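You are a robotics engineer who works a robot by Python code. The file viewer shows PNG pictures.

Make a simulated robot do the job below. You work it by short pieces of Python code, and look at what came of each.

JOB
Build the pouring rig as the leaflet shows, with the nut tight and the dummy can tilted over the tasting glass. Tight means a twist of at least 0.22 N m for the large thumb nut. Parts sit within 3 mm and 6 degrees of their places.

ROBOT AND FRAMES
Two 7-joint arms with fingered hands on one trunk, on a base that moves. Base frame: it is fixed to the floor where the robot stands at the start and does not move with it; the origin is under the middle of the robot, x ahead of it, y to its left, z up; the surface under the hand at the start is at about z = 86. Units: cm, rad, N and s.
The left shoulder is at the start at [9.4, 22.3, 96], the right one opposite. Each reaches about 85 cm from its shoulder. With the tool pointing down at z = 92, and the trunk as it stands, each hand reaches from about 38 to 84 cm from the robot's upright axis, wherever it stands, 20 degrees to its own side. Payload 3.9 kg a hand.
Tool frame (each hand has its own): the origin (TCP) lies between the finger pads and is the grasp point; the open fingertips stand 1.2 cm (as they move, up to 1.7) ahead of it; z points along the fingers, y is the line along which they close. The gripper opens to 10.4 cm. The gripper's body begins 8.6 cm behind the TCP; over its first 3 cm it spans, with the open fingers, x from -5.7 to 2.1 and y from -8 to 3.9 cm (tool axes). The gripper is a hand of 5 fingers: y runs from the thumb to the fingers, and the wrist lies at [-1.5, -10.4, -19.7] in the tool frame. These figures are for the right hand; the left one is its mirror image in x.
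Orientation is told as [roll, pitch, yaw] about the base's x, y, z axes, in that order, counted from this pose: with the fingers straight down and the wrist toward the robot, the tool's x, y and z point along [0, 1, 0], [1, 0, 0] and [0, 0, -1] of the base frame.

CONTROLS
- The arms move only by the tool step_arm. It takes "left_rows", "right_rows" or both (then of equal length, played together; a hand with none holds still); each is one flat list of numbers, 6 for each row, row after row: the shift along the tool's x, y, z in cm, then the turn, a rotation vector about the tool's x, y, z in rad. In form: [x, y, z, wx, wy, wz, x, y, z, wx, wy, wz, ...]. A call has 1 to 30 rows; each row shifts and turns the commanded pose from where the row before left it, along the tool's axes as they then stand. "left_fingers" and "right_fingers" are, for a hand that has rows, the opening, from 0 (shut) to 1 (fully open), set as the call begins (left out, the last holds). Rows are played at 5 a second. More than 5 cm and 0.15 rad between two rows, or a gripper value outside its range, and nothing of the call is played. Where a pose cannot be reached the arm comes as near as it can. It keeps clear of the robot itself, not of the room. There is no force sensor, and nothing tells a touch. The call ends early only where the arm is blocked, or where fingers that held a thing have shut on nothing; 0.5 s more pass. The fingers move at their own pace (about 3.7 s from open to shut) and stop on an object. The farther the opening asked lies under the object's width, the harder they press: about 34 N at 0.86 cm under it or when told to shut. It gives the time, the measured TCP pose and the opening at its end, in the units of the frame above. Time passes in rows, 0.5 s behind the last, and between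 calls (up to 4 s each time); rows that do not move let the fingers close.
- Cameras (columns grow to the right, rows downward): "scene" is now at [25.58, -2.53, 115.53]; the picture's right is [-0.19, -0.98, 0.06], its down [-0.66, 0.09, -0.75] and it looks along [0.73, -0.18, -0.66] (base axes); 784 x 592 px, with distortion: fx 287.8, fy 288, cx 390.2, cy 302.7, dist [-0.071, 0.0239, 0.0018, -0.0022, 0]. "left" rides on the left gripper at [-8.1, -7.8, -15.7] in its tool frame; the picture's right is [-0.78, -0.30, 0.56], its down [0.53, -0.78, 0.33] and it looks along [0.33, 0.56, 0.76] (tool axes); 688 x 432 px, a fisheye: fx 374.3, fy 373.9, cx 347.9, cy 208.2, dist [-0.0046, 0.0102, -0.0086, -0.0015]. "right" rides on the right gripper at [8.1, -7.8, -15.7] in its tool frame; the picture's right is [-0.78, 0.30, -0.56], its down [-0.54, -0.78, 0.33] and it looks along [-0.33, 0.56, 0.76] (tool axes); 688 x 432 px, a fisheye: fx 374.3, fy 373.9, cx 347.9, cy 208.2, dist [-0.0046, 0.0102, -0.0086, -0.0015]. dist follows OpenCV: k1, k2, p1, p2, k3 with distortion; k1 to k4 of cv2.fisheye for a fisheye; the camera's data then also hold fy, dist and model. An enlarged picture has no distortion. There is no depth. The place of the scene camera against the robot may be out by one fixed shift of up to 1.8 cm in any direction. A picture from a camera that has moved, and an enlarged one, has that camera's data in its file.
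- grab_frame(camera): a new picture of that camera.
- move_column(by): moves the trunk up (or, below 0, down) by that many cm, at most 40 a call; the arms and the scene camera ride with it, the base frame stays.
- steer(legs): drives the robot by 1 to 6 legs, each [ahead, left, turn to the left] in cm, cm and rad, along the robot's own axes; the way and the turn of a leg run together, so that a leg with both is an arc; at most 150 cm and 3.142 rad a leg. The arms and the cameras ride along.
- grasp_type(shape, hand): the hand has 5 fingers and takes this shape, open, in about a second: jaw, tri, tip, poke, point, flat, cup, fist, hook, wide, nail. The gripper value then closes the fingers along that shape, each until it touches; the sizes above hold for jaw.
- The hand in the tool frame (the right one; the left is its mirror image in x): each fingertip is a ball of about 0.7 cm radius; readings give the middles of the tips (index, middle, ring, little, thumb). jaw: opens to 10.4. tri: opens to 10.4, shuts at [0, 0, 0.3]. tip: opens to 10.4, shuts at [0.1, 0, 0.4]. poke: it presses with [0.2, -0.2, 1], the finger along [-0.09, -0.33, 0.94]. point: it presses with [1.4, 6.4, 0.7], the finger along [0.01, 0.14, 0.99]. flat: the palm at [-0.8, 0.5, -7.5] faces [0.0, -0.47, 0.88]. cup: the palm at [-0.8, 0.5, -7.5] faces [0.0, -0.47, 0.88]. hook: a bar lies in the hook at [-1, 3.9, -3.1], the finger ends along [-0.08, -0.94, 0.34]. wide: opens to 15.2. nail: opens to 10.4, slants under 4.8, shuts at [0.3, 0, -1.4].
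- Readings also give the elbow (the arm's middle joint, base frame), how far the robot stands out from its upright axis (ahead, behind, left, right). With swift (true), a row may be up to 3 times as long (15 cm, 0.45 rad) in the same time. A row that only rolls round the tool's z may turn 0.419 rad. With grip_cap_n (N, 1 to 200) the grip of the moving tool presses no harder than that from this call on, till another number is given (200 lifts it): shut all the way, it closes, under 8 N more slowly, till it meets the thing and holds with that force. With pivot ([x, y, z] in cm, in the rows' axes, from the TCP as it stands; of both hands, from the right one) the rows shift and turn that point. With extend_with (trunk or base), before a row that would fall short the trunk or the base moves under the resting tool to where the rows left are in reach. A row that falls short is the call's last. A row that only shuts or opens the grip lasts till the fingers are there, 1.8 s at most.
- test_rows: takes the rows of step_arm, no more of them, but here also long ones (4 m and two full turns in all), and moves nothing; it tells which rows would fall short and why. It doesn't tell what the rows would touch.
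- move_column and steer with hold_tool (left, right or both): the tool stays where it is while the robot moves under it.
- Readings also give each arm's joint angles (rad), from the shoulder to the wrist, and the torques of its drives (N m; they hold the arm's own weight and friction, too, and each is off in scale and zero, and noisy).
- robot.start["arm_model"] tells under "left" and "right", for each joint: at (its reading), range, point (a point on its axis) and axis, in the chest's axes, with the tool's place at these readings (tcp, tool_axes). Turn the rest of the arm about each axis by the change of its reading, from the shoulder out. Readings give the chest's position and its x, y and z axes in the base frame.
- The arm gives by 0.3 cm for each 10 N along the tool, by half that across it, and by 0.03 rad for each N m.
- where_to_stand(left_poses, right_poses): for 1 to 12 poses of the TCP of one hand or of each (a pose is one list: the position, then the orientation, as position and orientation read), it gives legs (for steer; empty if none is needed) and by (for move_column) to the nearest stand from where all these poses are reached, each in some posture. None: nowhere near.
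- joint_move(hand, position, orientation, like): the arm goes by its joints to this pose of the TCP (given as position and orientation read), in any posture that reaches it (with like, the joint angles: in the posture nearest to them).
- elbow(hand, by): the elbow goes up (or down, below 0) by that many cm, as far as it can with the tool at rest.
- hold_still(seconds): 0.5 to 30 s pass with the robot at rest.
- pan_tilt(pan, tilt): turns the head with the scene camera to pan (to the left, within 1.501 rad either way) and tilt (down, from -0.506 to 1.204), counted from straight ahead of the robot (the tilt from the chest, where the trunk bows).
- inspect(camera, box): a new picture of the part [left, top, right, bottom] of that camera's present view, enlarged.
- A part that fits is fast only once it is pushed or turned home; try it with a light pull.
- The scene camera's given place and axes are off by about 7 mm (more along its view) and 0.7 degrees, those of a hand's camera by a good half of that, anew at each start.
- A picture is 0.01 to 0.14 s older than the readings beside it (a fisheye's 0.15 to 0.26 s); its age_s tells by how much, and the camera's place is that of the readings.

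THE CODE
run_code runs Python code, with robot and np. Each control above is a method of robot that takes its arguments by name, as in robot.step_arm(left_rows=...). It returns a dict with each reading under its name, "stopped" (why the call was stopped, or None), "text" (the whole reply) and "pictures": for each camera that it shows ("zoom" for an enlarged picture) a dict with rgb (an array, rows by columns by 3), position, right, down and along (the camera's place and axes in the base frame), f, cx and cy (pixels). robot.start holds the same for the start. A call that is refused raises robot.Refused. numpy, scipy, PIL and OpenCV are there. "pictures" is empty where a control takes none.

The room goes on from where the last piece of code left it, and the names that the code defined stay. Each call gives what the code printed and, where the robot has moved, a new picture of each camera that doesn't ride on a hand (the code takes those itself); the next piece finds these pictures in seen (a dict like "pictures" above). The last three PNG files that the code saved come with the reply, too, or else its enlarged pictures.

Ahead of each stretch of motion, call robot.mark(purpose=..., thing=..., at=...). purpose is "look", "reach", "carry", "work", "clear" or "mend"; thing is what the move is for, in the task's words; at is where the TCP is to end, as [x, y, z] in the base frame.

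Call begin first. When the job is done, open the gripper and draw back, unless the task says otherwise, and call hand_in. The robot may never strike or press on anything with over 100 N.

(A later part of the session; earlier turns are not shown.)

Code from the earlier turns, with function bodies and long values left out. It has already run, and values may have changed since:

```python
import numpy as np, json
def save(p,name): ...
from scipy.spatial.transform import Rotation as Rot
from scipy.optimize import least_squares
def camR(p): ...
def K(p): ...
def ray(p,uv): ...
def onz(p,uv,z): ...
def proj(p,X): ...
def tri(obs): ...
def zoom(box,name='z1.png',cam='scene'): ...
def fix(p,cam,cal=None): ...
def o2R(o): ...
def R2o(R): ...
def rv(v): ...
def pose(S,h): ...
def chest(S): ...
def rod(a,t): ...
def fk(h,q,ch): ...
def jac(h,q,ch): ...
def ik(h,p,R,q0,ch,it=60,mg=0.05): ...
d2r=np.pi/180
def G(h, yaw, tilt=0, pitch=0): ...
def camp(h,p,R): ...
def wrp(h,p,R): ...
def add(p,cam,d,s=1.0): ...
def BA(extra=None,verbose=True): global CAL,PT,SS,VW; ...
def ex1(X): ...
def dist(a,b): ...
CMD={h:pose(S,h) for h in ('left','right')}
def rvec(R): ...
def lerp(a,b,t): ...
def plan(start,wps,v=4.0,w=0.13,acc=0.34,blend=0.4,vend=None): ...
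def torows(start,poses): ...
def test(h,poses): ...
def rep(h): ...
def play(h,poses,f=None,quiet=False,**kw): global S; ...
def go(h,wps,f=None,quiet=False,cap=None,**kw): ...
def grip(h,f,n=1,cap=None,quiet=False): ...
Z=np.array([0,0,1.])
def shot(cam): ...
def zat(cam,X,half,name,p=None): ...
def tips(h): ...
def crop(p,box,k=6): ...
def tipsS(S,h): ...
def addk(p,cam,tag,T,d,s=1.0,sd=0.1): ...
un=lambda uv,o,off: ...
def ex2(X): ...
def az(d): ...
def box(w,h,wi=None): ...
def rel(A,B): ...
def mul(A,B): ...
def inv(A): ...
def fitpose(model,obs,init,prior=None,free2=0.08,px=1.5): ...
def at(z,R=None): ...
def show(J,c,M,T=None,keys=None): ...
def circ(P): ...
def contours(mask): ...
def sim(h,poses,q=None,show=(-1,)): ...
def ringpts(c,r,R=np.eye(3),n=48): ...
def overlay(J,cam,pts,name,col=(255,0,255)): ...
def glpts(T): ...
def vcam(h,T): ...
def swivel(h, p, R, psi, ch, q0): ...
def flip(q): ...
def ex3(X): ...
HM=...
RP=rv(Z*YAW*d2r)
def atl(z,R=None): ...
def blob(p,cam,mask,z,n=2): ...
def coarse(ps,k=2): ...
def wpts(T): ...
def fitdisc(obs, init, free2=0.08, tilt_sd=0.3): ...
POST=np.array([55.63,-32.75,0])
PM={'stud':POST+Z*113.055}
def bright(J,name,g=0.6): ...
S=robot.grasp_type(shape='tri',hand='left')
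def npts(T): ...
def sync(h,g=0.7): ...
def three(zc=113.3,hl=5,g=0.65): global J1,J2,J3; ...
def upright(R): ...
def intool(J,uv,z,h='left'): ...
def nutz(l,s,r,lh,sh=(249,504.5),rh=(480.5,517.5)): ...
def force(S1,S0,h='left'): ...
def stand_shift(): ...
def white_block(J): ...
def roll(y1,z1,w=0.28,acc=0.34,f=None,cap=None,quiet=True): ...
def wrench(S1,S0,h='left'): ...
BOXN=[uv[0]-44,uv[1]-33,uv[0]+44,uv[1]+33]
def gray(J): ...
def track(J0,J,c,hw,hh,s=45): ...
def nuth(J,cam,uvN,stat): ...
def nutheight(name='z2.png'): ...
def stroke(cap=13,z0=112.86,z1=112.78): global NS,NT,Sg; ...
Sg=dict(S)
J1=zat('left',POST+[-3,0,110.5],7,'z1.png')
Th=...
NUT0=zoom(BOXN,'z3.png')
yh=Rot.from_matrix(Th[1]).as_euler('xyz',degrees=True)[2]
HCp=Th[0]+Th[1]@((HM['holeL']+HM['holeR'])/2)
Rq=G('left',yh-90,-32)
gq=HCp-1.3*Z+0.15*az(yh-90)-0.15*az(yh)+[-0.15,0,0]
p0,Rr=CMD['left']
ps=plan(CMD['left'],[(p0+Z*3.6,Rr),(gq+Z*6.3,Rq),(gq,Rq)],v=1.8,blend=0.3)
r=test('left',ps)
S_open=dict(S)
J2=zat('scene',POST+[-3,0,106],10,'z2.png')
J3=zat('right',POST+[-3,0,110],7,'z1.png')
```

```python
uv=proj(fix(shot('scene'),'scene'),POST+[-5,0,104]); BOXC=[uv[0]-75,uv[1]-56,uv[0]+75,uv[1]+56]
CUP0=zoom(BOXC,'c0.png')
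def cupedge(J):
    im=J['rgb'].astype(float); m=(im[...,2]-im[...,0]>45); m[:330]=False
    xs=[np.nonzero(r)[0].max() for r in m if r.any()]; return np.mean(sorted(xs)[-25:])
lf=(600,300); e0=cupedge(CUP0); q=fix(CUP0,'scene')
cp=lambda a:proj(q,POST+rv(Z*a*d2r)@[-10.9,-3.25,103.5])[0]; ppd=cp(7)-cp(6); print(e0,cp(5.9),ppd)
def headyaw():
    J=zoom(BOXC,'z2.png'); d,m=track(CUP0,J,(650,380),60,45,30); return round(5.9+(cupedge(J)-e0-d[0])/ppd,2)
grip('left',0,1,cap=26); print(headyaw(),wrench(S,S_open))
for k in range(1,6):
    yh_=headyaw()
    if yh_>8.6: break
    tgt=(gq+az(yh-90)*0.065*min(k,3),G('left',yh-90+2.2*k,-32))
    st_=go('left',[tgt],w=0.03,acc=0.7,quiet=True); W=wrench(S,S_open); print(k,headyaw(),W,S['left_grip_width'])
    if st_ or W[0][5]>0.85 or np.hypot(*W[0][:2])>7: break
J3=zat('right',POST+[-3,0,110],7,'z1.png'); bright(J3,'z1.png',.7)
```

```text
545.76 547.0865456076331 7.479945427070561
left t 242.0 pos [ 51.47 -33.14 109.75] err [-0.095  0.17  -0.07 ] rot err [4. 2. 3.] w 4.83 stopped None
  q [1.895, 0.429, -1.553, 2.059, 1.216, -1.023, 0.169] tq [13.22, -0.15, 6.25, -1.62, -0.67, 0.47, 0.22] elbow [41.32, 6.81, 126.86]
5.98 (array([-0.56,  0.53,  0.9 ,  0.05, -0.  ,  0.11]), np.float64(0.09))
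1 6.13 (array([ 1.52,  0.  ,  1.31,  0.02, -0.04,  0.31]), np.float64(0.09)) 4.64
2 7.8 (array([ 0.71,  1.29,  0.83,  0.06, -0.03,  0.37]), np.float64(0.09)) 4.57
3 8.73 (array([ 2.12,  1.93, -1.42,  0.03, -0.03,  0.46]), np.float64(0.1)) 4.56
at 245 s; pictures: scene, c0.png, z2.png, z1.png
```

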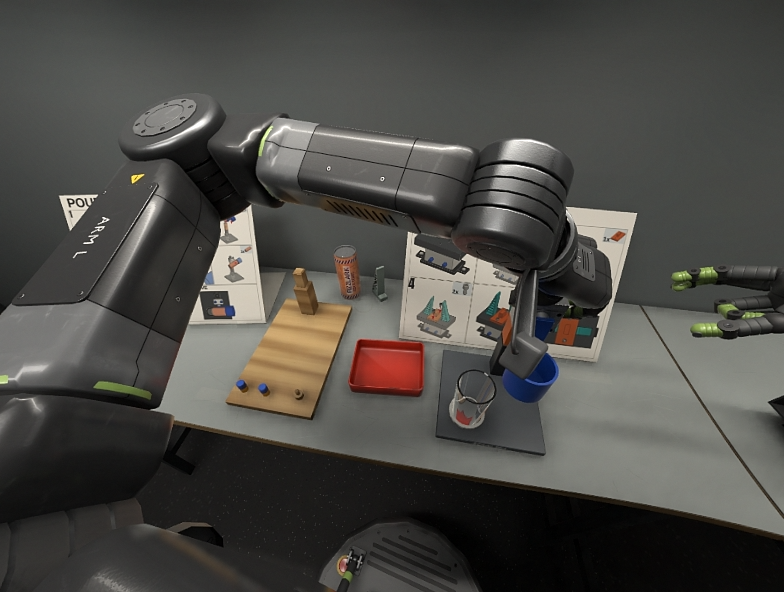

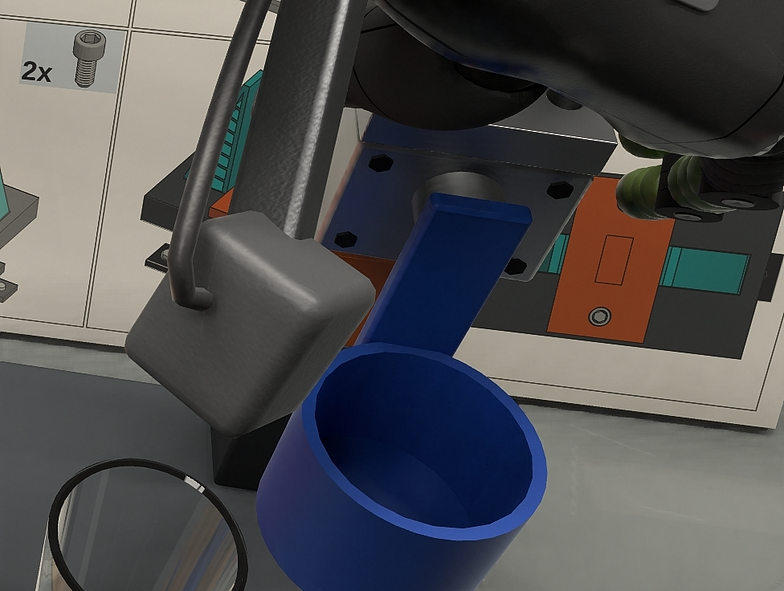

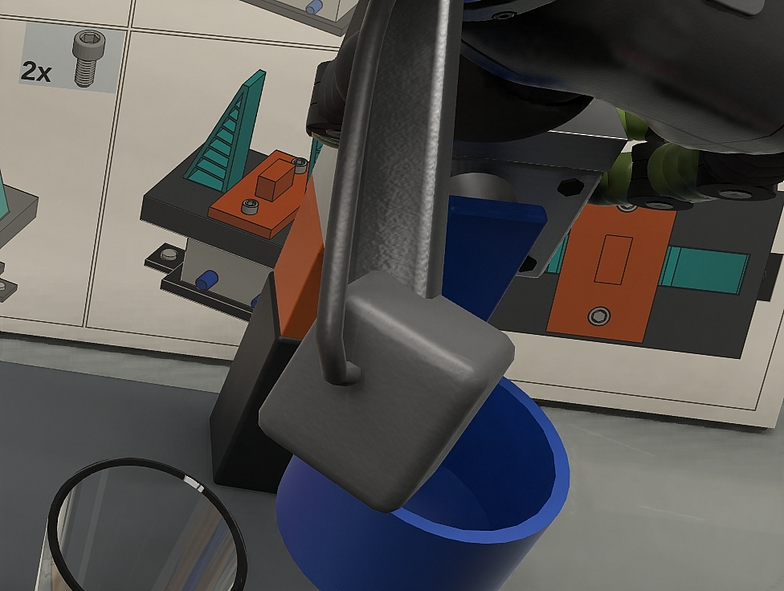

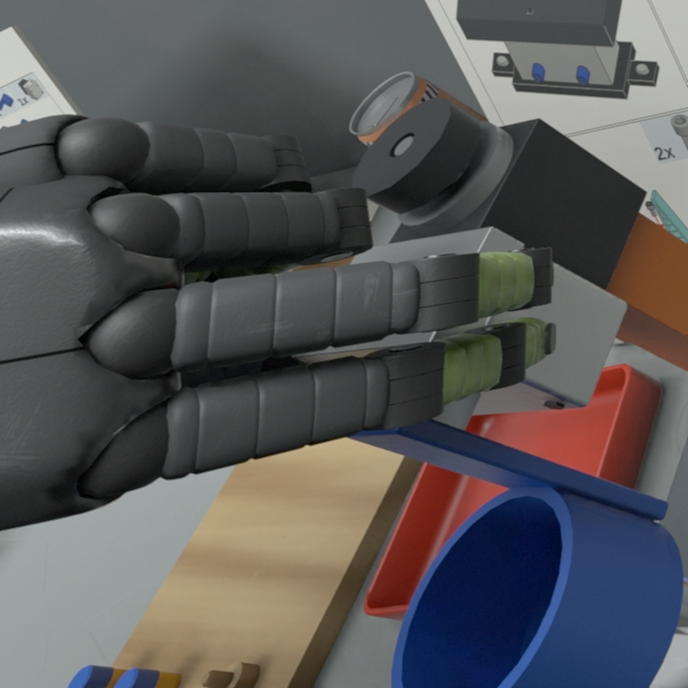

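```python
robot.mark(purpose='clear',thing='head with can holder',at=[float(x) for x in gq+Z*7])
grip('left',0.72,1,quiet=True); yh_=headyaw(); print(yh_)
assert 7.9<yh_<9.7
F1=np.array([35.26,12.15,89.77]); F2=np.array([36.07,7.72,89.76]); Rf=G('left',-81,0)
p0,Rr=CMD['left']; pre=F1+Z*2.6
ps=plan(CMD['left'],[(p0+Z*10+[-1.5,0,0],Rr),(np.array([43,-6,111.]),Rf),(pre+Z*8,Rf),(pre,Rf)],blend=0.35)
back=[(F1,Rf),(F1+Z*10,Rf),(np.array([46,-8,114.]),Rf),(np.array([52,-35,117.]),Rf),(np.array([52,-35,113.]),Rf)]
r=test('left',ps+back); assert r['text'].startswith('every row is in reach')
robot.mark(purpose='reach',thing='first fitting',at=[float(x) for x in F1-0.3*Z])
play('left',ps); print(S['left_fingertips'])
V1=zat('left',(F1+F2)/2-Z*.5,4.5,'z1.png'); V2=zat('scene',(F1+F2)/2,5,'z2.png')
V3=zoom(BOXN,'z3.png'); bright(V3,'z3.png')
print(proj(fix(V1,'left'),[F1,F2]).round(1).tolist(),proj(fix(V2,'scene'),[F1,F2]).round(1).tolist())
```

```text
9.3
24 rows: every row is in reach
left fingertips at the last pose, as now bent (base frame): [[51.8, -39.5, 112.5], [53.6, -39.3, 112.5], [54.4, -33.8, 118.6], [55.4, -33.6, 119.1], [51.3, -30.4, 112.6]]
left t 250.9 pos [35.19 12.23 92.28] err [-0.07  0.08 -0.09] rot err [ 2. -3.  4.] w 7.52 stopped None
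  q [1.471, 1.82, -1.669, 2.03, 2.149, -1.168, -1.398] tq [1.59, 0.81, 5.3, 1.04, 0.51, 0.17, 0.27] elbow [5.89, 26.89, 118.93]
[[-0.85, 4.4, 0.45], [0.96, 4.37, 0.46], [2.51, -0.71, -5.63], [3.59, -0.83, -6.24], [-0.02, -4.6, 0.3]]
[[378.7, 470.6], [267.0, 193.9]] [[263.3, 270.4], [532.1, 311.7]]
at 251 s; pictures: scene, z1.png, z2.png, z3.png
```

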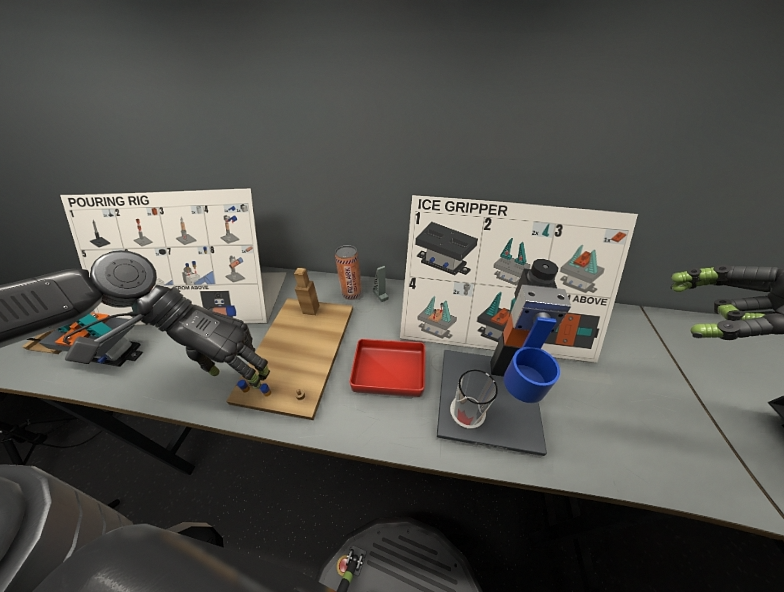

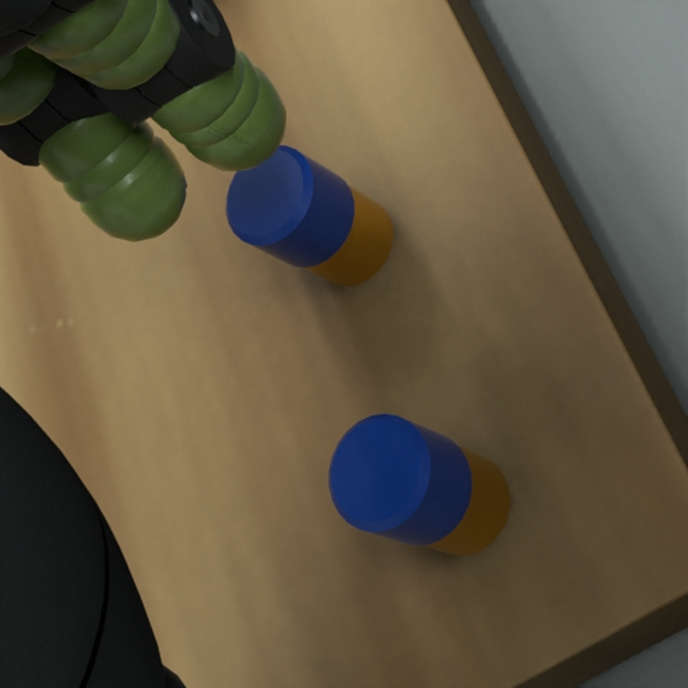

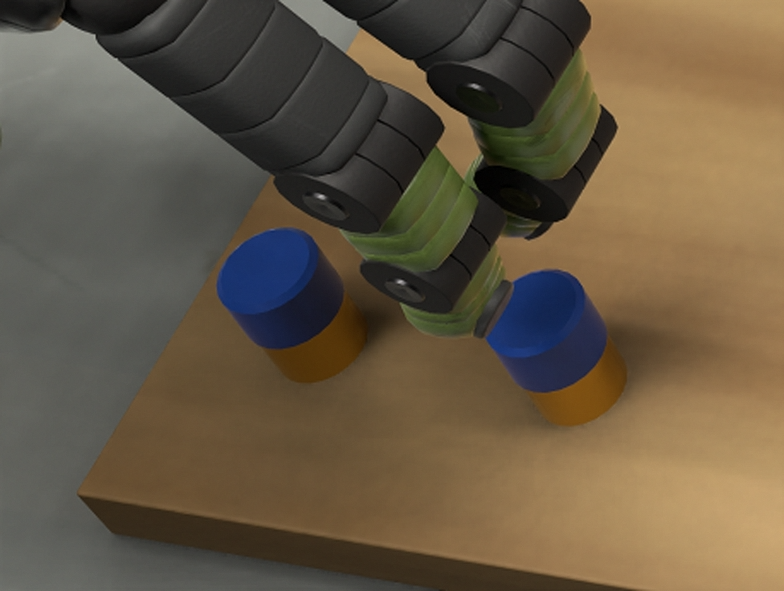

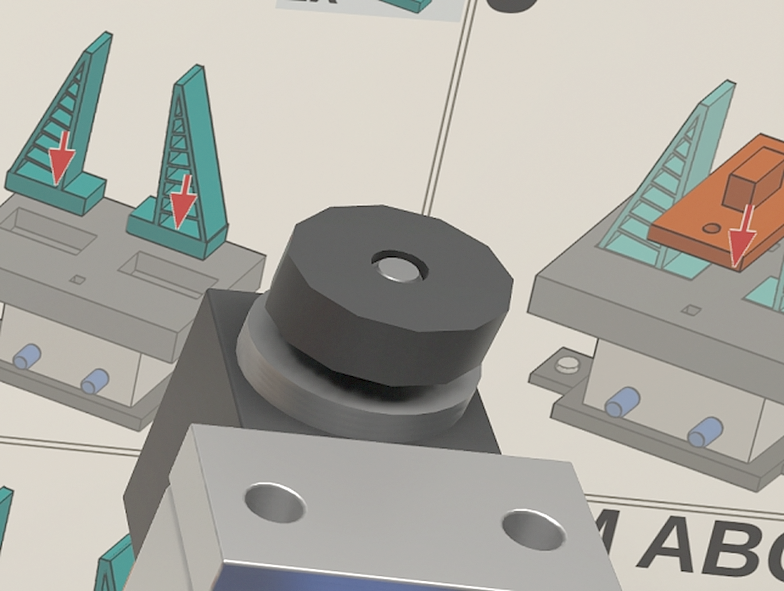

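```python
F1,e=tri([(fix(V1,'left'),(380,474)),(fix(V2,'scene'),(269,271))]); print(F1,e)
F2,e=tri([(fix(V1,'left'),(269,196)),(fix(V2,'scene'),(535,313))]); print(F2,e)
print(circ(onz(fix(V1,'left'),[(329,478),(345,432),(385,414),(431,470),(412,520),(375,533),(342,515)],F1[2]-0.05)))
gf=np.r_[F1[:2],89.45]+0.15*az(-81)
p0=CMD['left'][0]
us=[0.03,0.08,0.14,0.21,0.29,0.39,0.55,0.75,0.92,1.0]
assert not play('left',[(p0+(gf-p0)*u,Rf) for u in us],f=0.27)
S_open=dict(S)
grip('left',0,1,cap=14); print(S['left_fingertips'],wrench(S,S_open))
V1=zat('left',F1-Z*.8,3.2,'z1.png'); V2=zat('scene',F1-Z*.5,4,'z2.png'); bright(V1,'z1.png',.7); bright(V2,'z2.png',.7)
print(proj(fix(V1,'left'),[F1,F2]).round(1).tolist(),proj(fix(V2,'scene'),[F1,F2]).round(1).tolist())
```

```text
[35.32  12.151 89.644] [array([-0.2,  0.1]), array([-0.1,  0.2])]
[36.093  7.715 89.679] [array([-0.1,  0. ]), array([-0. ,  0.1])]
(array([35.343, 12.113]), np.float64(0.7636607655502526), np.float64(0.016489478246297908))
left t 254.4 pos [35.05 12.1  89.33] err [-0.293  0.097 -0.12 ] rot err [ 1. -3.  4.] w 2.75 stopped None
  q [1.429, 1.794, -1.731, 2.012, 2.14, -1.08, -1.449] tq [1.98, 1.54, 5.12, 1.34, 0.55, 0.19, 0.27] elbow [6.9, 27.27, 118.99]
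left t 256.3 pos [35.03 12.14 89.33] err [-0.313  0.137 -0.12 ] rot err [ 2. -3.  4.] w 0.68 stopped None
  q [1.429, 1.794, -1.731, 2.014, 2.136, -1.082, -1.447] tq [2.61, 1.82, 5.68, 1.58, 0.9, 0.22, 0.27] elbow [6.9, 27.27, 118.99]
[[-0.77, 1.23, 0.46], [0.96, 0.92, 0.26], [2.5, -0.72, -6.1], [3.65, -0.6, -6.62], [-0.06, -0.99, 0.24]] (array([ 0.08, -0.44,  2.52, -0.02, -0.02, -0.02]), np.float64(0.07))
[[294.9, 313.5], [163.7, -58.0]] [[382.8, 271.6], [716.5, 324.3]]
at 256 s; pictures: scene, z1.png, z2.png
```

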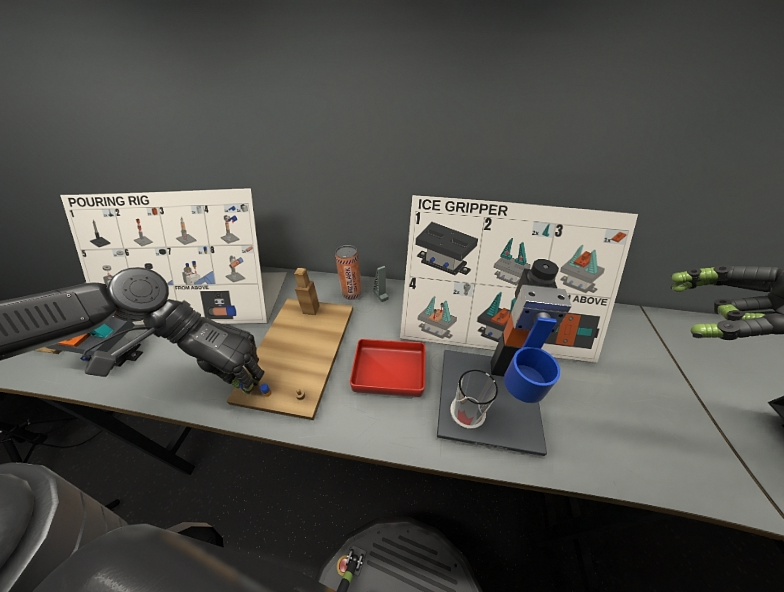

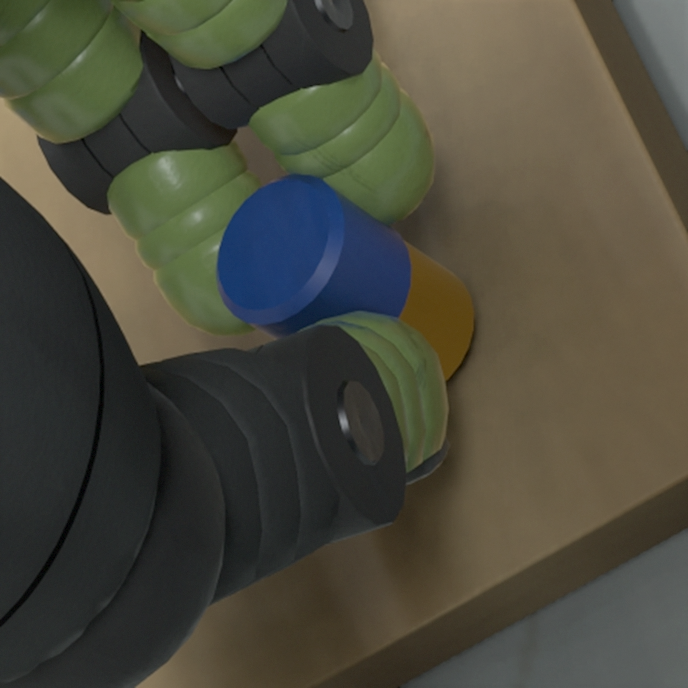

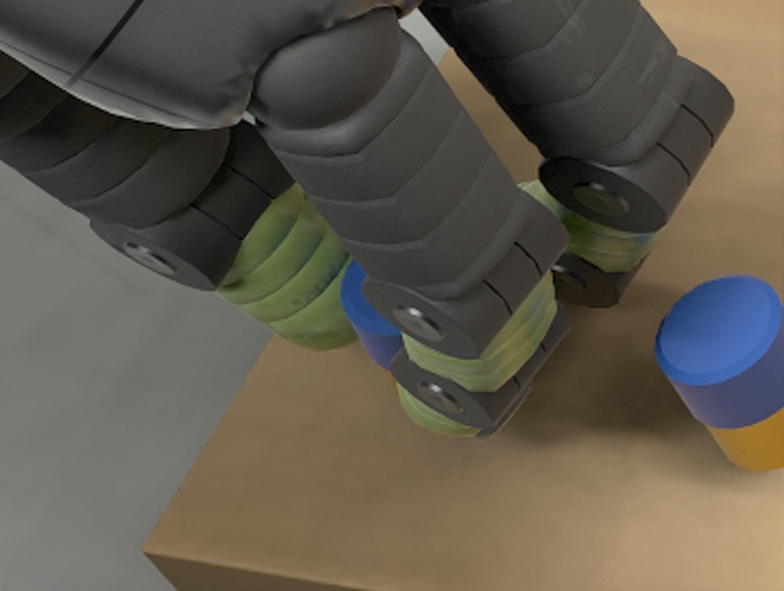

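```python
robot.mark(purpose='carry',thing='first fitting',at=[52.0,-35.2,113.1])
st_=go('left',[(gf+Z*2.6+0.2*az(-81),Rf)],v=0.8,acc=0.5); print(S['left_fingertips'])
C=CMD['left'][0]-Z*1.2
V1=zat('left',C,3.2,'z1.png'); V2=zat('scene',C,4,'z2.png'); V3=zat('right',C,4,'z3.png'); bright(V1,'z1.png',.7); bright(V2,'z2.png',.7); bright(V3,'z3.png',.7)
for V,c in ((V1,'left'),(V2,'scene'),(V3,'right')): print(proj(fix(V,c),[F2,np.r_[F1[:2],87.4]]).round(1).tolist())
```

```text
left t 257.7 pos [35.25 11.93 92.02] err [-0.125  0.125 -0.03 ] rot err [ 2. -3.  4.] w 0.73 stopped None
  q [1.506, 1.819, -1.709, 2.039, 2.135, -1.161, -1.388] tq [2.22, 1.39, 5.73, 1.15, 0.74, 0.11, 0.17] elbow [5.8, 27.14, 118.56]
[[-0.93, 1.25, 0.4], [0.96, 0.92, 0.26], [2.49, -0.42, -6.59], [3.66, -0.65, -7.0], [-0.02, -0.98, 0.28]]
[[278.1, 27.7], [525.0, 420.4]]
[[744.1, 395.6], [478.1, 431.8]]
[[550.0, 328.4], [546.6, 330.5]]
at 258 s; pictures: scene, z1.png, z2.png, z3.png
```

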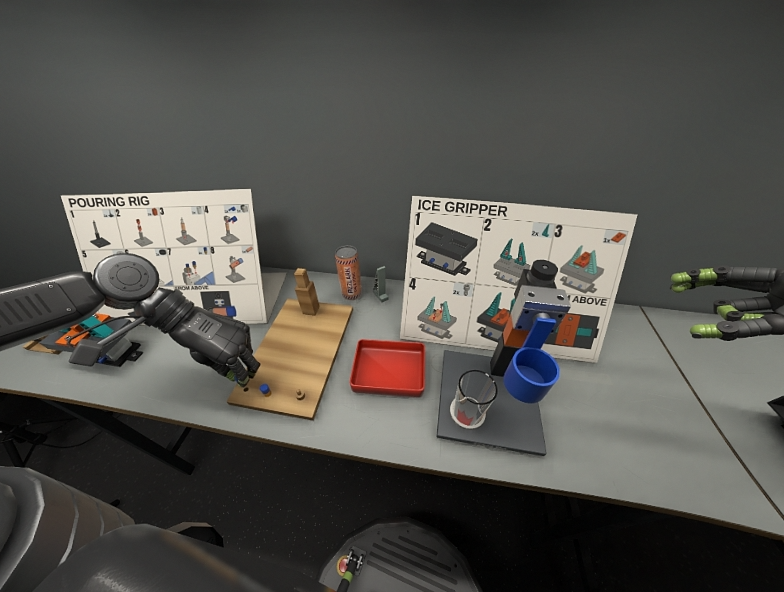

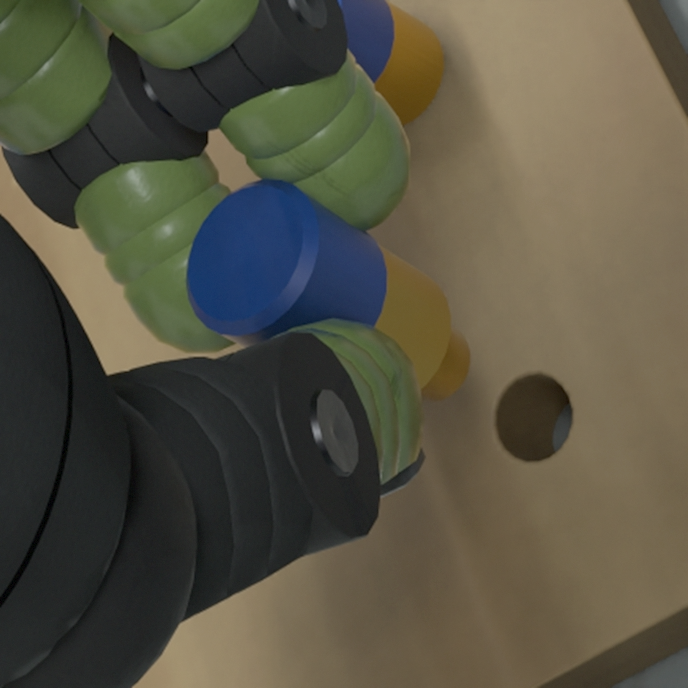

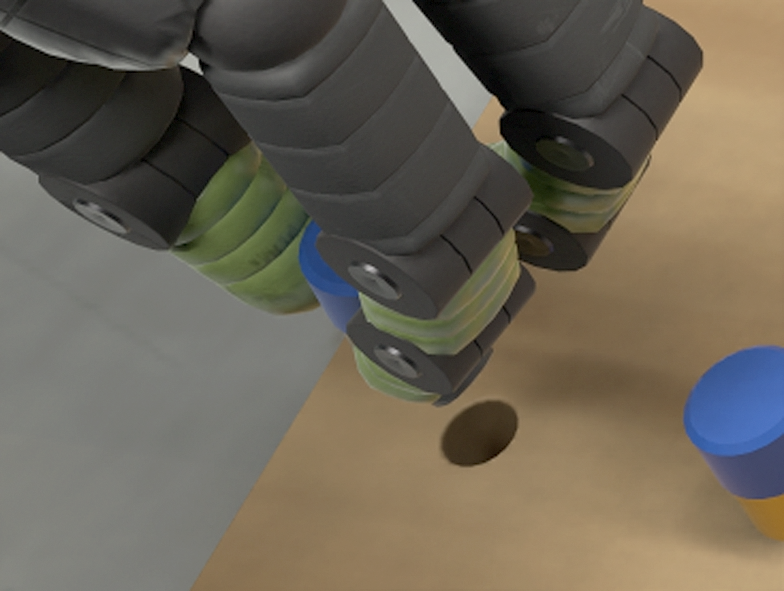

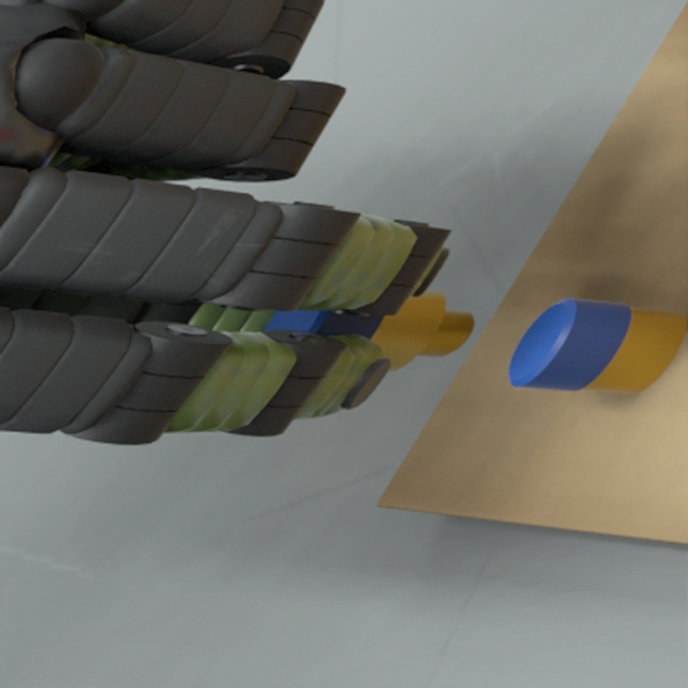

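```python
PM['F2']=F2; PM['bh1']=np.r_[F1[:2],87.4]
Ti=(CMD['left'][0]+[0,-.4,.3],rv([0.2,-0.1,0]))
T=fitdisc([(V1,'left',[(0.76,-0.12,[(188,275),(205,222),(265,180),(303,192),(320,240),(300,300),(245,336),(205,322)]),(0.76,-1.25,[(368,234),(386,275),(376,322)]),(0.68,-2.3,[(435,282),(451,320),(443,360),(424,386)]),(0.38,-3.25,[(460,334),(470,358),(460,388),(440,400)])],dict(bh1=(534,417))),
 (V3,'right',[(0.38,-3.25,[(466,312),(473,322),(462,345),(444,355)]),(0.68,-2.3,[(440,294),(445,310),(425,350),(395,370)])],dict(F2=(543,342))),
 (V2,'scene',[(0.76,-0.12,[(316,223),(300,255),(315,286),(350,296)])],dict(bh1=(480,433)))],Ti,tilt_sd=1)
print(np.degrees(np.arccos(T[1][2,2])))
INH=rel(CMD['left'],T); print(INH[0])
V3s=zoom(BOXN,'q.png')
Th=fitpose(HM,[(V3s,'scene',dict(holeL=(275,503),holeR=(533,530),hBL=(190,423),hBR=(572,462),hFL=(223,561),bBL=(207,288),stud=(399,268)))],(POST+Z*110.96,RP),prior=np.array([.05,.05,.03,.004,.004,1]))
```

```text
fit [35.391 11.438 92.49 ] axis [ 0.018 -0.152  0.988] rms 1.42 max 3.0 cam offs [-0.14  0.    0.06 -0.2  -0.05 -0.06 -0.02 -0.02  0.03] sd [0.013 0.015 0.018 0.006 0.005]
8.828145816370542
[-0.042  0.365 -0.44 ]
fit [ 55.633 -32.735 110.953] rpy deg [-0.08  0.36  9.37] rms 0.83 max 2.3 cam offs [ 0.08 -0.05  0.09] sd [0.04 0.02 0.02] [0.2 0.2 0.2]
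at 258 s; pictures: q.png
```

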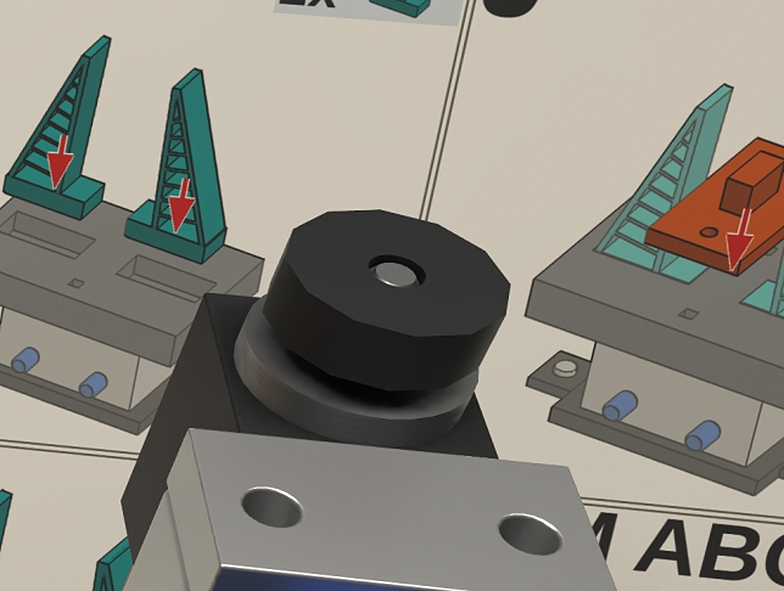

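```python
for k,v in HM.items(): PM['P'+k]=Th[0]+Th[1]@v
HR,HL=PM['PholeR'],PM['PholeL']; print(HR,HL)
RF=upright(T[1])
def atf(H,z,R): return mul((H+Z*z,R),inv(INH))
hov=atf(HR,3.25+0.9,RF); print(hov[0],R2o(hov[1])/d2r)
p0=CMD['left'][0]
ps=plan(CMD['left'],[(p0+Z*9+[3,-1,0],Rf),(np.array([47,-10,116.]),hov[1]),(hov[0]+Z*3.5+[-0.5,1,0],hov[1]),hov],v=4.2,acc=0.3)
r=test('left',ps+[atf(HR,2,RF)]); assert r['text'].startswith('every row is in reach')
st_=play('left',ps); print(S['left_fingertips'])
Tp=mul(CMD['left'],INH)
def threef(H,zc=1.6,hl=3.6,g=0.7,off=[0,1,0]):
    global J1,J2,J3
    C=H+Z*zc+off
    J1=zat('left',C,hl,'z1.png'); J2=zat('scene',C,hl,'z2.png'); J3=zat('right',C,hl,'z3.png')
    for J,c,n in ((J1,'left','z1.png'),(J2,'scene','z2.png'),(J3,'right','z3.png')):
        bright(J,n,g); print(c,proj(fix(J,c),[Tp[0],Tp[0]-3.25*Tp[1][:,2]]).round(0).tolist(),end=' '); show(J,c,PM,None,['stud','PholeL','PholeR','PhFL','PhFR','PhBL','PhBR'])
threef(HR)
```

```text
[ 52.199 -35.246 111.106] [ 51.569 -31.498 111.096]
[ 52.191 -34.95  114.766] [ -0.356  -8.821 -80.973]
19 rows: every row is in reach
left fingertips at the last pose, as now bent (base frame): [[51.5, -36.3, 112.3], [53.3, -35.7, 112.3], [54.5, -33.1, 119.0], [55.6, -32.7, 119.3], [52.0, -34.0, 112.1]]
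left t 262.5 pos [ 52.2  -34.87 114.67] err [ 0.009  0.08  -0.096] rot err [ 5.  1. -2.] w 0.74 stopped None
  q [1.874, 0.429, -1.464, 1.674, 1.957, -0.969, -0.15] tq [13.84, -0.41, 6.48, -1.11, -0.09, 0.97, 0.26] elbow [41.3, 6.81, 126.45]
[[-0.9, 1.07, 0.35], [1.0, 0.87, 0.38], [2.49, -0.42, -6.59], [3.66, -0.65, -7.0], [0.11, -1.03, 0.33]]
left [[187.0, 161.0], [356.0, 259.0]] {'stud': (82, 533), 'PholeL': (499, 587), 'PholeR': (397, 283), 'PhFL': (654, 614), 'PhFR': (474, 158), 'PhBL': (393, 748), 'PhBR': (264, 281)}
scene [[588.0, 138.0], [460.0, 362.0]] {'stud': (250, 70), 'PholeL': (83, 384), 'PholeR': (428, 419), 'PhFL': (17, 464), 'PhFR': (551, 521), 'PhBL': (-28, 278), 'PhBR': (483, 330)}
right [[259.0, 235.0], [470.0, 334.0]] {'stud': (464, 99), 'PholeL': (362, 381), 'PholeR': (522, 358), 'PhFL': (265, 480), 'PhFR': (515, 451), 'PhBL': (385, 286), 'PhBR': (623, 246)}
at 263 s; pictures: scene, z1.png, z2.png, z3.png
```

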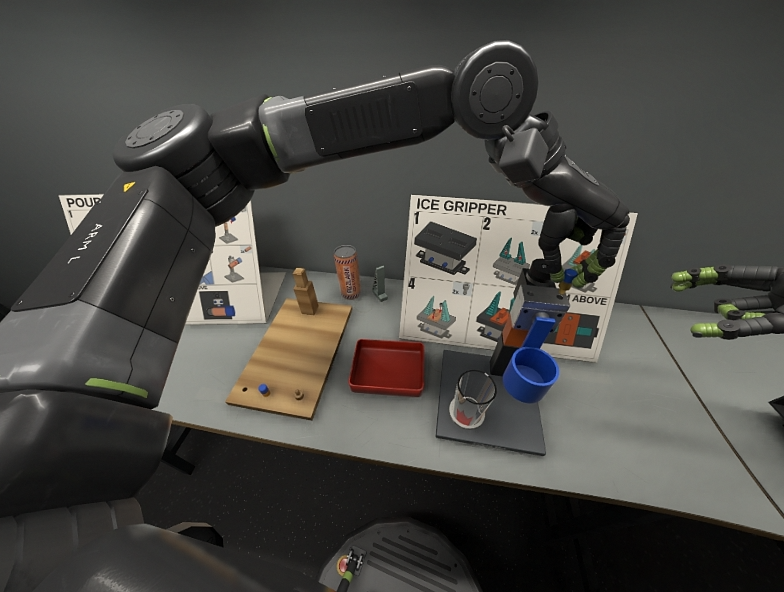

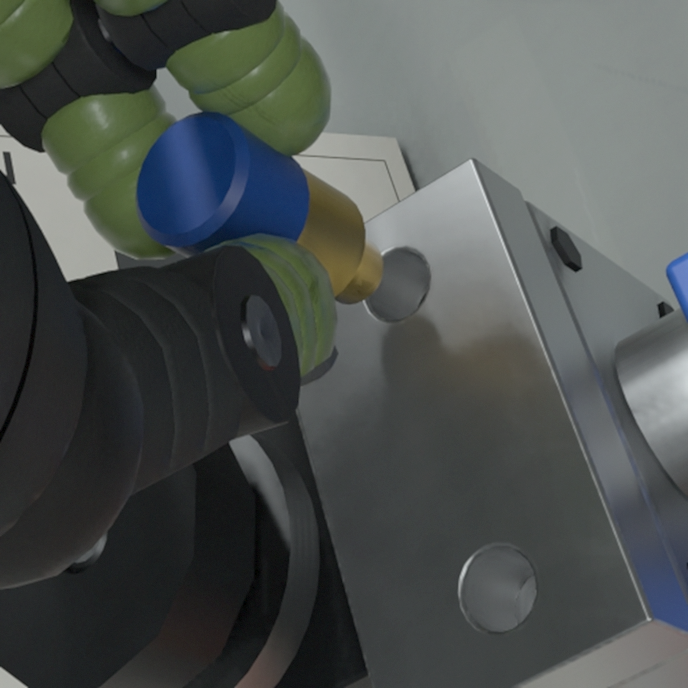

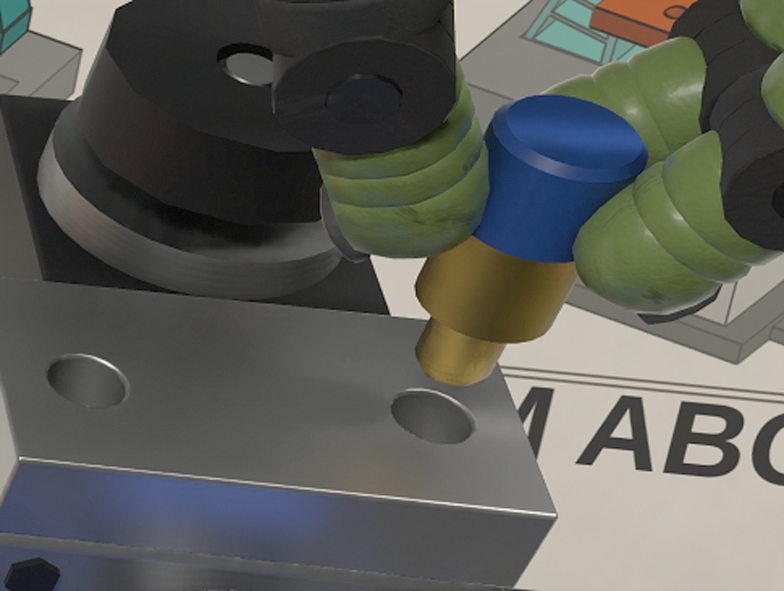

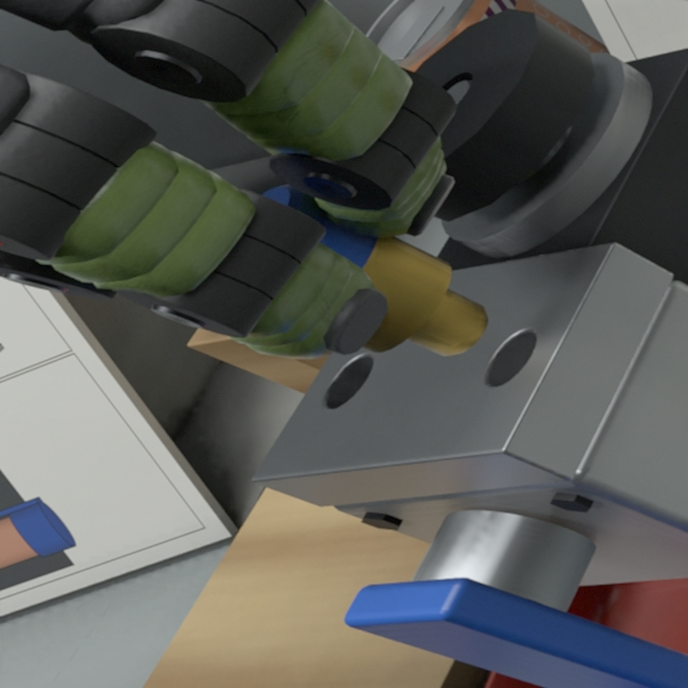

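```python
FD=np.array([0.76,1.25,0.68,2.3,0.36,3.25])
def fitfit(obs,init,free=True):
    global FD
    KP={**PT,**PM}
    def res(x):
        R=rv(np.r_[x[3:5],0])@init[1]; t=init[0]+x[:3]; n=R[:,2]; r=[]; D=FD+x[5:11]
        C=dict(c=(0,0),top=(D[0],-0.12),cap=(D[0],-D[1]),body=(D[2],-D[3]),tip=(D[4],-D[5]))
        for j,(p,cam,cs,stt) in enumerate(obs):
            q=fix(p,cam); q['position']=q['position']-x[11+3*j:14+3*j]; o=q['position']
            for k,uv in cs.items():
                rad,dz=C[k]; c=t+n*dz
                if rad==0: r+=list((proj(q,c)-uv)/1.5); continue
                P=proj(q,ringpts(c,rad,R,90)); cc=P.mean(0)
                for u in uv:
                    i=np.argmin(((P-u)**2).sum(1)); tg=P[(i+1)%90]-P[i-1]; nn=np.array([tg[1],-tg[0]])/np.linalg.norm(tg); nn*=np.sign(nn@(P[i]-cc)); r.append((u-P[i])@nn/1.8)
            for k,uv in stt.items(): r+=list((proj(q,KP[k])-uv)/1.2)
        return r+list(x[11:]/0.08)+list(x[5:11]/(0.1 if free else 0.003))
    s=least_squares(res,np.zeros(11+3*len(obs)),diff_step=None); x=s.x; sd=np.sqrt(np.diag(np.linalg.inv(s.jac.T@s.jac)))
    t,R=init[0]+x[:3],rv(np.r_[x[3:5],0])@init[1]; FD=FD+x[5:11]
    print('fit',t,'axis',R[:,2],'dims',FD,'rms',np.sqrt(np.mean(s.fun**2)).round(2),'max',abs(s.fun).max().round(1),'offs',x[11:].round(2),'sd',sd[:5].round(3))
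    return t,R
T=fitfit([(J1,'left',dict(top=[(136,195),(150,150),(203,112),(235,123),(251,165),(236,215),(188,251),(150,236)],cap=[(294,158),(309,195),(298,240)],body=[(352,203),(366,235),(358,272),(336,297)],tip=[(378,253),(384,268),(375,292),(355,303)]),dict(PholeL=(498,588),PholeR=(397,284),PhFR=(473,158),PhFL=(651,619))),
 (J2,'scene',dict(c=(570,131),top=[(493,127),(510,158),(550,177),(595,182),(635,172),(647,152)],cap=[(472,236),(500,256),(540,263),(574,261)],body=[(415,290),(430,319),(465,337),(505,342),(540,336),(552,322)],tip=[(425,374),(455,386),(482,381)]),dict(PholeL=(88.5,380.5),PholeR=(433,416),PhFR=(556,516),PhFL=(20,460))),
 (J3,'right',dict(body=[(451,268),(447,290),(420,330),(378,351)],tip=[(487,314),(486,327),(470,346),(450,355)],cap=[(378,238),(362,268)]),dict(PholeL=(349,381),PholeR=(511,357.5),PhFR=(504,451),PhBR=(613,243),PhFL=(252,481)))],Tp)
print('tip',T[0]-FD[5]*T[1][:,2]-HR)
print(circ(onz(fix(J2,'scene'),[(391,408),(405,391),(440,391),(475,422),(462,441),(425,440)],111.1)))
```

```text
fit [ 52.241 -35.073 115.214] axis [-0.01  0.03  1.  ] dims [0.746 1.234 0.689 2.451 0.36  3.38 ] rms 0.84 max 2.0 offs [-0.02  0.04  0.08  0.04 -0.03  0.03 -0.05 -0.    0.16] sd [0.015 0.01  0.015 0.004 0.006]
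tip [0.074 0.073 0.73 ]
(array([ 52.292, -35.312]), np.float64(0.4608312868904464), np.float64(0.017184254767381904))
at 263 s; pictures: none, as the robot has not moved
```

```python
INH=rel(CMD['left'],T); RF=upright(T[1]); LF=FD[5]
go('left',[atf(HR,LF+0.2,RF)],v=0.35,acc=0.6,w=0.02); S_free=dict(S)
Tp=mul(CMD['left'],INH); threef(HR,1.5,3.0,off=[0,0.5,0])
```

```text
left t 263.6 pos [ 52.05 -35.1  114.22] err [-0.095  0.01  -0.022] rot err [-2.  1. -2.] w 0.74 stopped None
  q [1.878, 0.41, -1.473, 1.658, 1.958, -0.988, -0.145] tq [14.7, 0.1, 6.54, -1.48, 0.03, 0.85, 0.24] elbow [41.7, 6.13, 126.83]
left [[198.0, 206.0], [399.0, 315.0]] {'stud': (29, 638), 'PholeL': (542, 703), 'PholeR': (417, 325), 'PhFL': (732, 740), 'PhFR': (511, 170), 'PhBL': (413, 902), 'PhBR': (254, 320)}
scene [[546.0, 139.0], [394.0, 407.0]] {'stud': (163, 6), 'PholeL': (-42, 389), 'PholeR': (380, 432), 'PhFL': (-122, 487), 'PhFR': (530, 556), 'PhBL': (-177, 260), 'PhBR': (447, 323)}
right [[245.0, 242.0], [493.0, 358.0]] {'stud': (446, 54), 'PholeL': (321, 397), 'PholeR': (516, 369), 'PhFL': (204, 518), 'PhFR': (507, 482), 'PhBL': (349, 282), 'PhBR': (639, 233)}
at 264 s; pictures: scene, z1.png, z2.png, z3.png
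```

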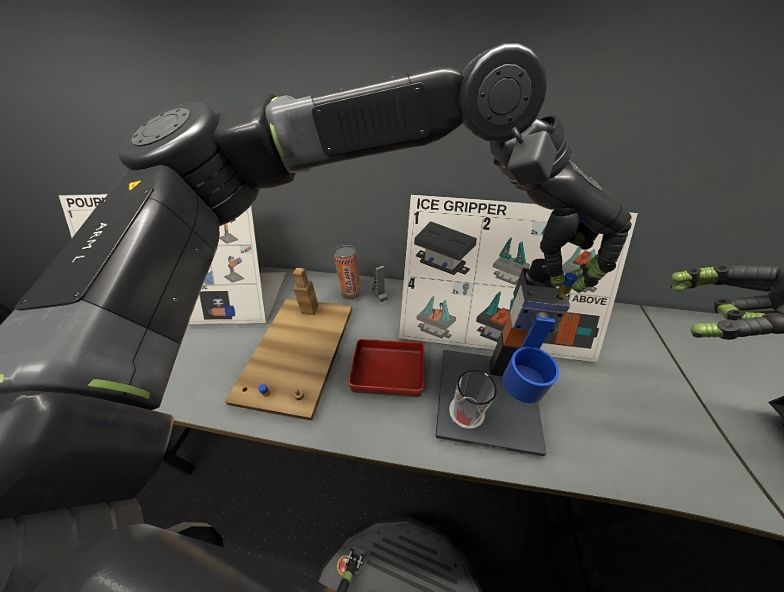

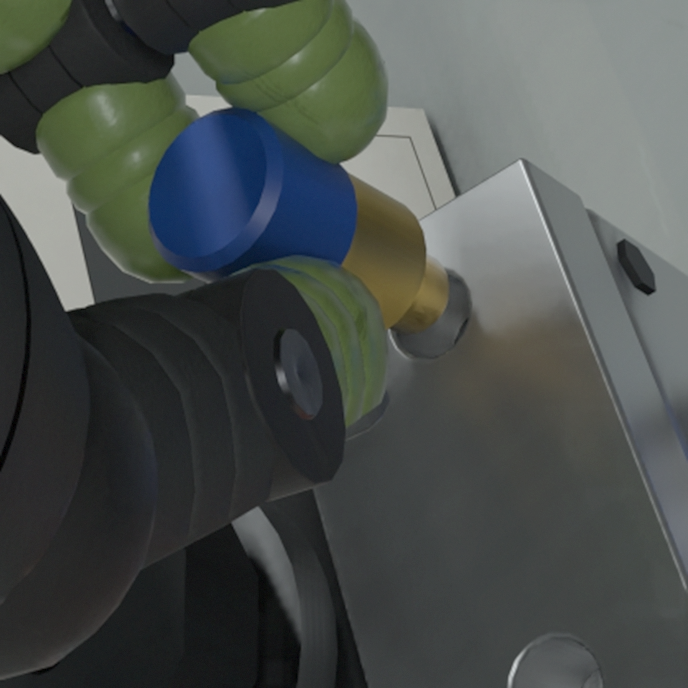

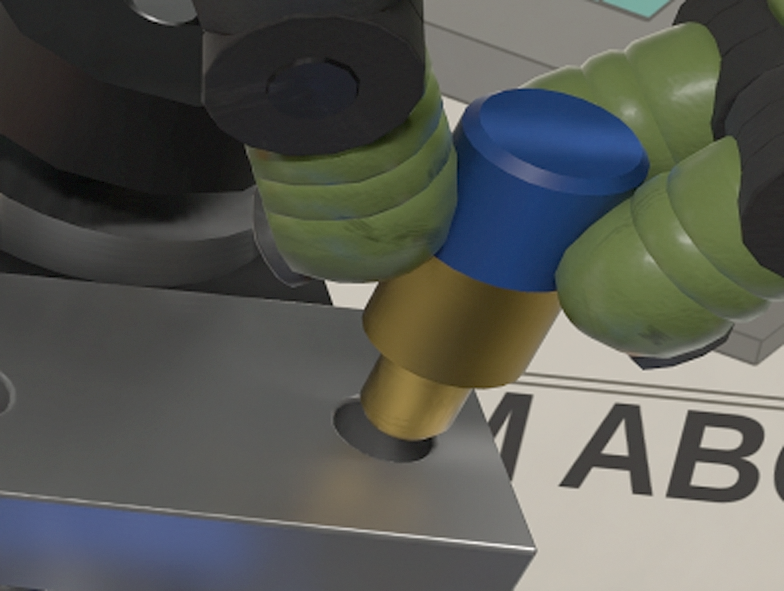

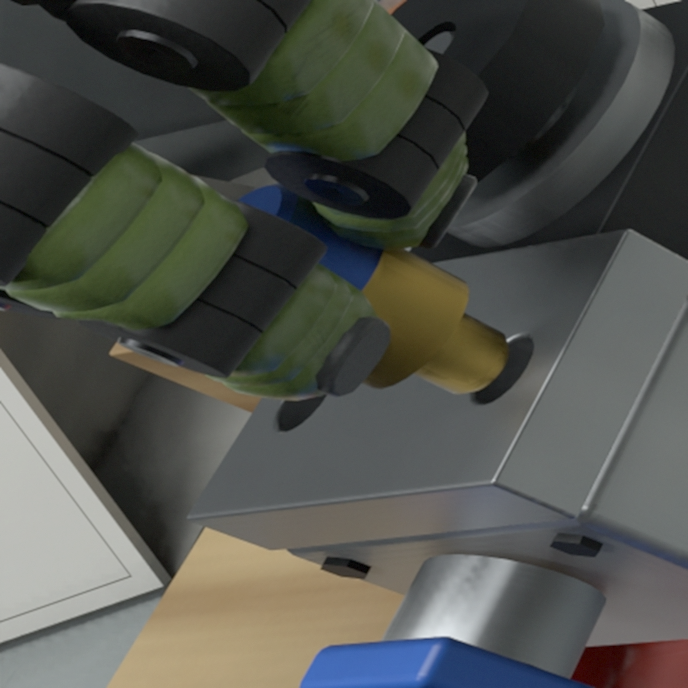

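```python
T=fitfit([(J1,'left',dict(top=[(148,210),(165,155),(230,108),(265,121),(284,170),(268,230),(210,274),(165,256)],cap=[(338,163),(357,205),(343,260)],body=[(408,209),(426,245),(417,295),(390,326)],tip=[(441,264),(449,285),(438,317),(412,333)]),dict(PholeR=(429,312.5),PhFR=(523,159))),
 (J2,'scene',dict(c=(556,131),top=[(462,127),(483,165),(530,188),(585,194),(630,182),(649,157)],cap=[(437,256),(470,281),(520,292),(555,290)],body=[(362,322),(380,357),(425,381),(470,388),(510,382),(528,366)],tip=[(375,425),(410,441),(442,434)]),dict(PholeR=(384,428.5),PhFR=(535,550))),
 (J3,'right',dict(body=[(468,286),(463,312),(430,360),(378,388)],tip=[(508,343),(507,360),(488,384),(464,393)],cap=[(382,252),(360,291)]),dict(PholeR=(502,368.5),PhFR=(494,483),PhBR=(627,229),PhFL=(187,519)))],Tp,free=False)
tip=T[0]-FD[5]*T[1][:,2]; print('tip',tip-HR)
```

```text
fit [ 52.196 -35.281 114.738] axis [0.016 0.016 1.   ] dims [0.745 1.233 0.689 2.451 0.361 3.38 ] rms 0.91 max 2.3 offs [-0.12 -0.1  -0.04  0.03 -0.02  0.03 -0.06 -0.04  0.18] sd [0.011 0.008 0.008 0.003 0.004]
tip [-0.058 -0.089  0.253]
at 264 s; pictures: none, as the robot has not moved
```

```python
INH=rel(CMD['left'],T); p0,Rr=CMD['left']; pz=p0+(HR-tip)  # TCP with the tip at the port's mouth
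robot.mark(purpose='work',thing='first fitting',at=[float(x) for x in pz-Z*0.95])
st_=play('left',[(pz+Z*0.15,Rr),(pz+Z*0.03,Rr),(pz-Z*0.12,Rr),(pz-Z*0.3,Rr)],quiet=True); W=wrench(S,S_free); print(0.3,W,S['left_position'])
if W[0][2]>-4:
    st_=play('left',[(pz-Z*0.48,Rr),(pz-Z*0.66,Rr)],quiet=True); W=wrench(S,S_free); print(0.66,W,S['left_position'])
print(S['left_fingertips'])
Tp=mul(CMD['left'],INH); threef(HR,1.2,3.0,off=[0,0.5,0])
```

```text
0.3 (array([ 0.29, -0.87, -0.73, -0.02, -0.01,  0.02]), np.float64(0.09)) [52.16, -35.01, 113.53]
0.66 (array([ 0.68, -0.09, -0.17, -0.03, -0.  , -0.05]), np.float64(0.09)) [52.11, -35.0, 113.19]
[[-0.85, 1.14, 0.38], [0.96, 0.94, 0.34], [2.49, -0.42, -6.59], [3.66, -0.65, -7.0], [-0.01, -1.16, 0.3]]
left [[234.0, 233.0], [436.0, 333.0]] {'stud': (11, 632), 'PholeL': (527, 696), 'PholeR': (406, 317), 'PhFL': (718, 732), 'PhFR': (502, 161), 'PhBL': (396, 897), 'PhBR': (245, 314)}
scene [[510.0, 180.0], [369.0, 443.0]] {'stud': (176, -22), 'PholeL': (-29, 360), 'PholeR': (392, 403), 'PhFL': (-109, 458), 'PhFR': (543, 527), 'PhBL': (-164, 231), 'PhBR': (460, 294)}
right [[292.0, 258.0], [529.0, 375.0]] {'stud': (423, 40), 'PholeL': (297, 386), 'PholeR': (494, 358), 'PhFL': (179, 508), 'PhFR': (485, 472), 'PhBL': (325, 270), 'PhBR': (618, 221)}
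at 265 s; pictures: scene, z1.png, z2.png, z3.png
```

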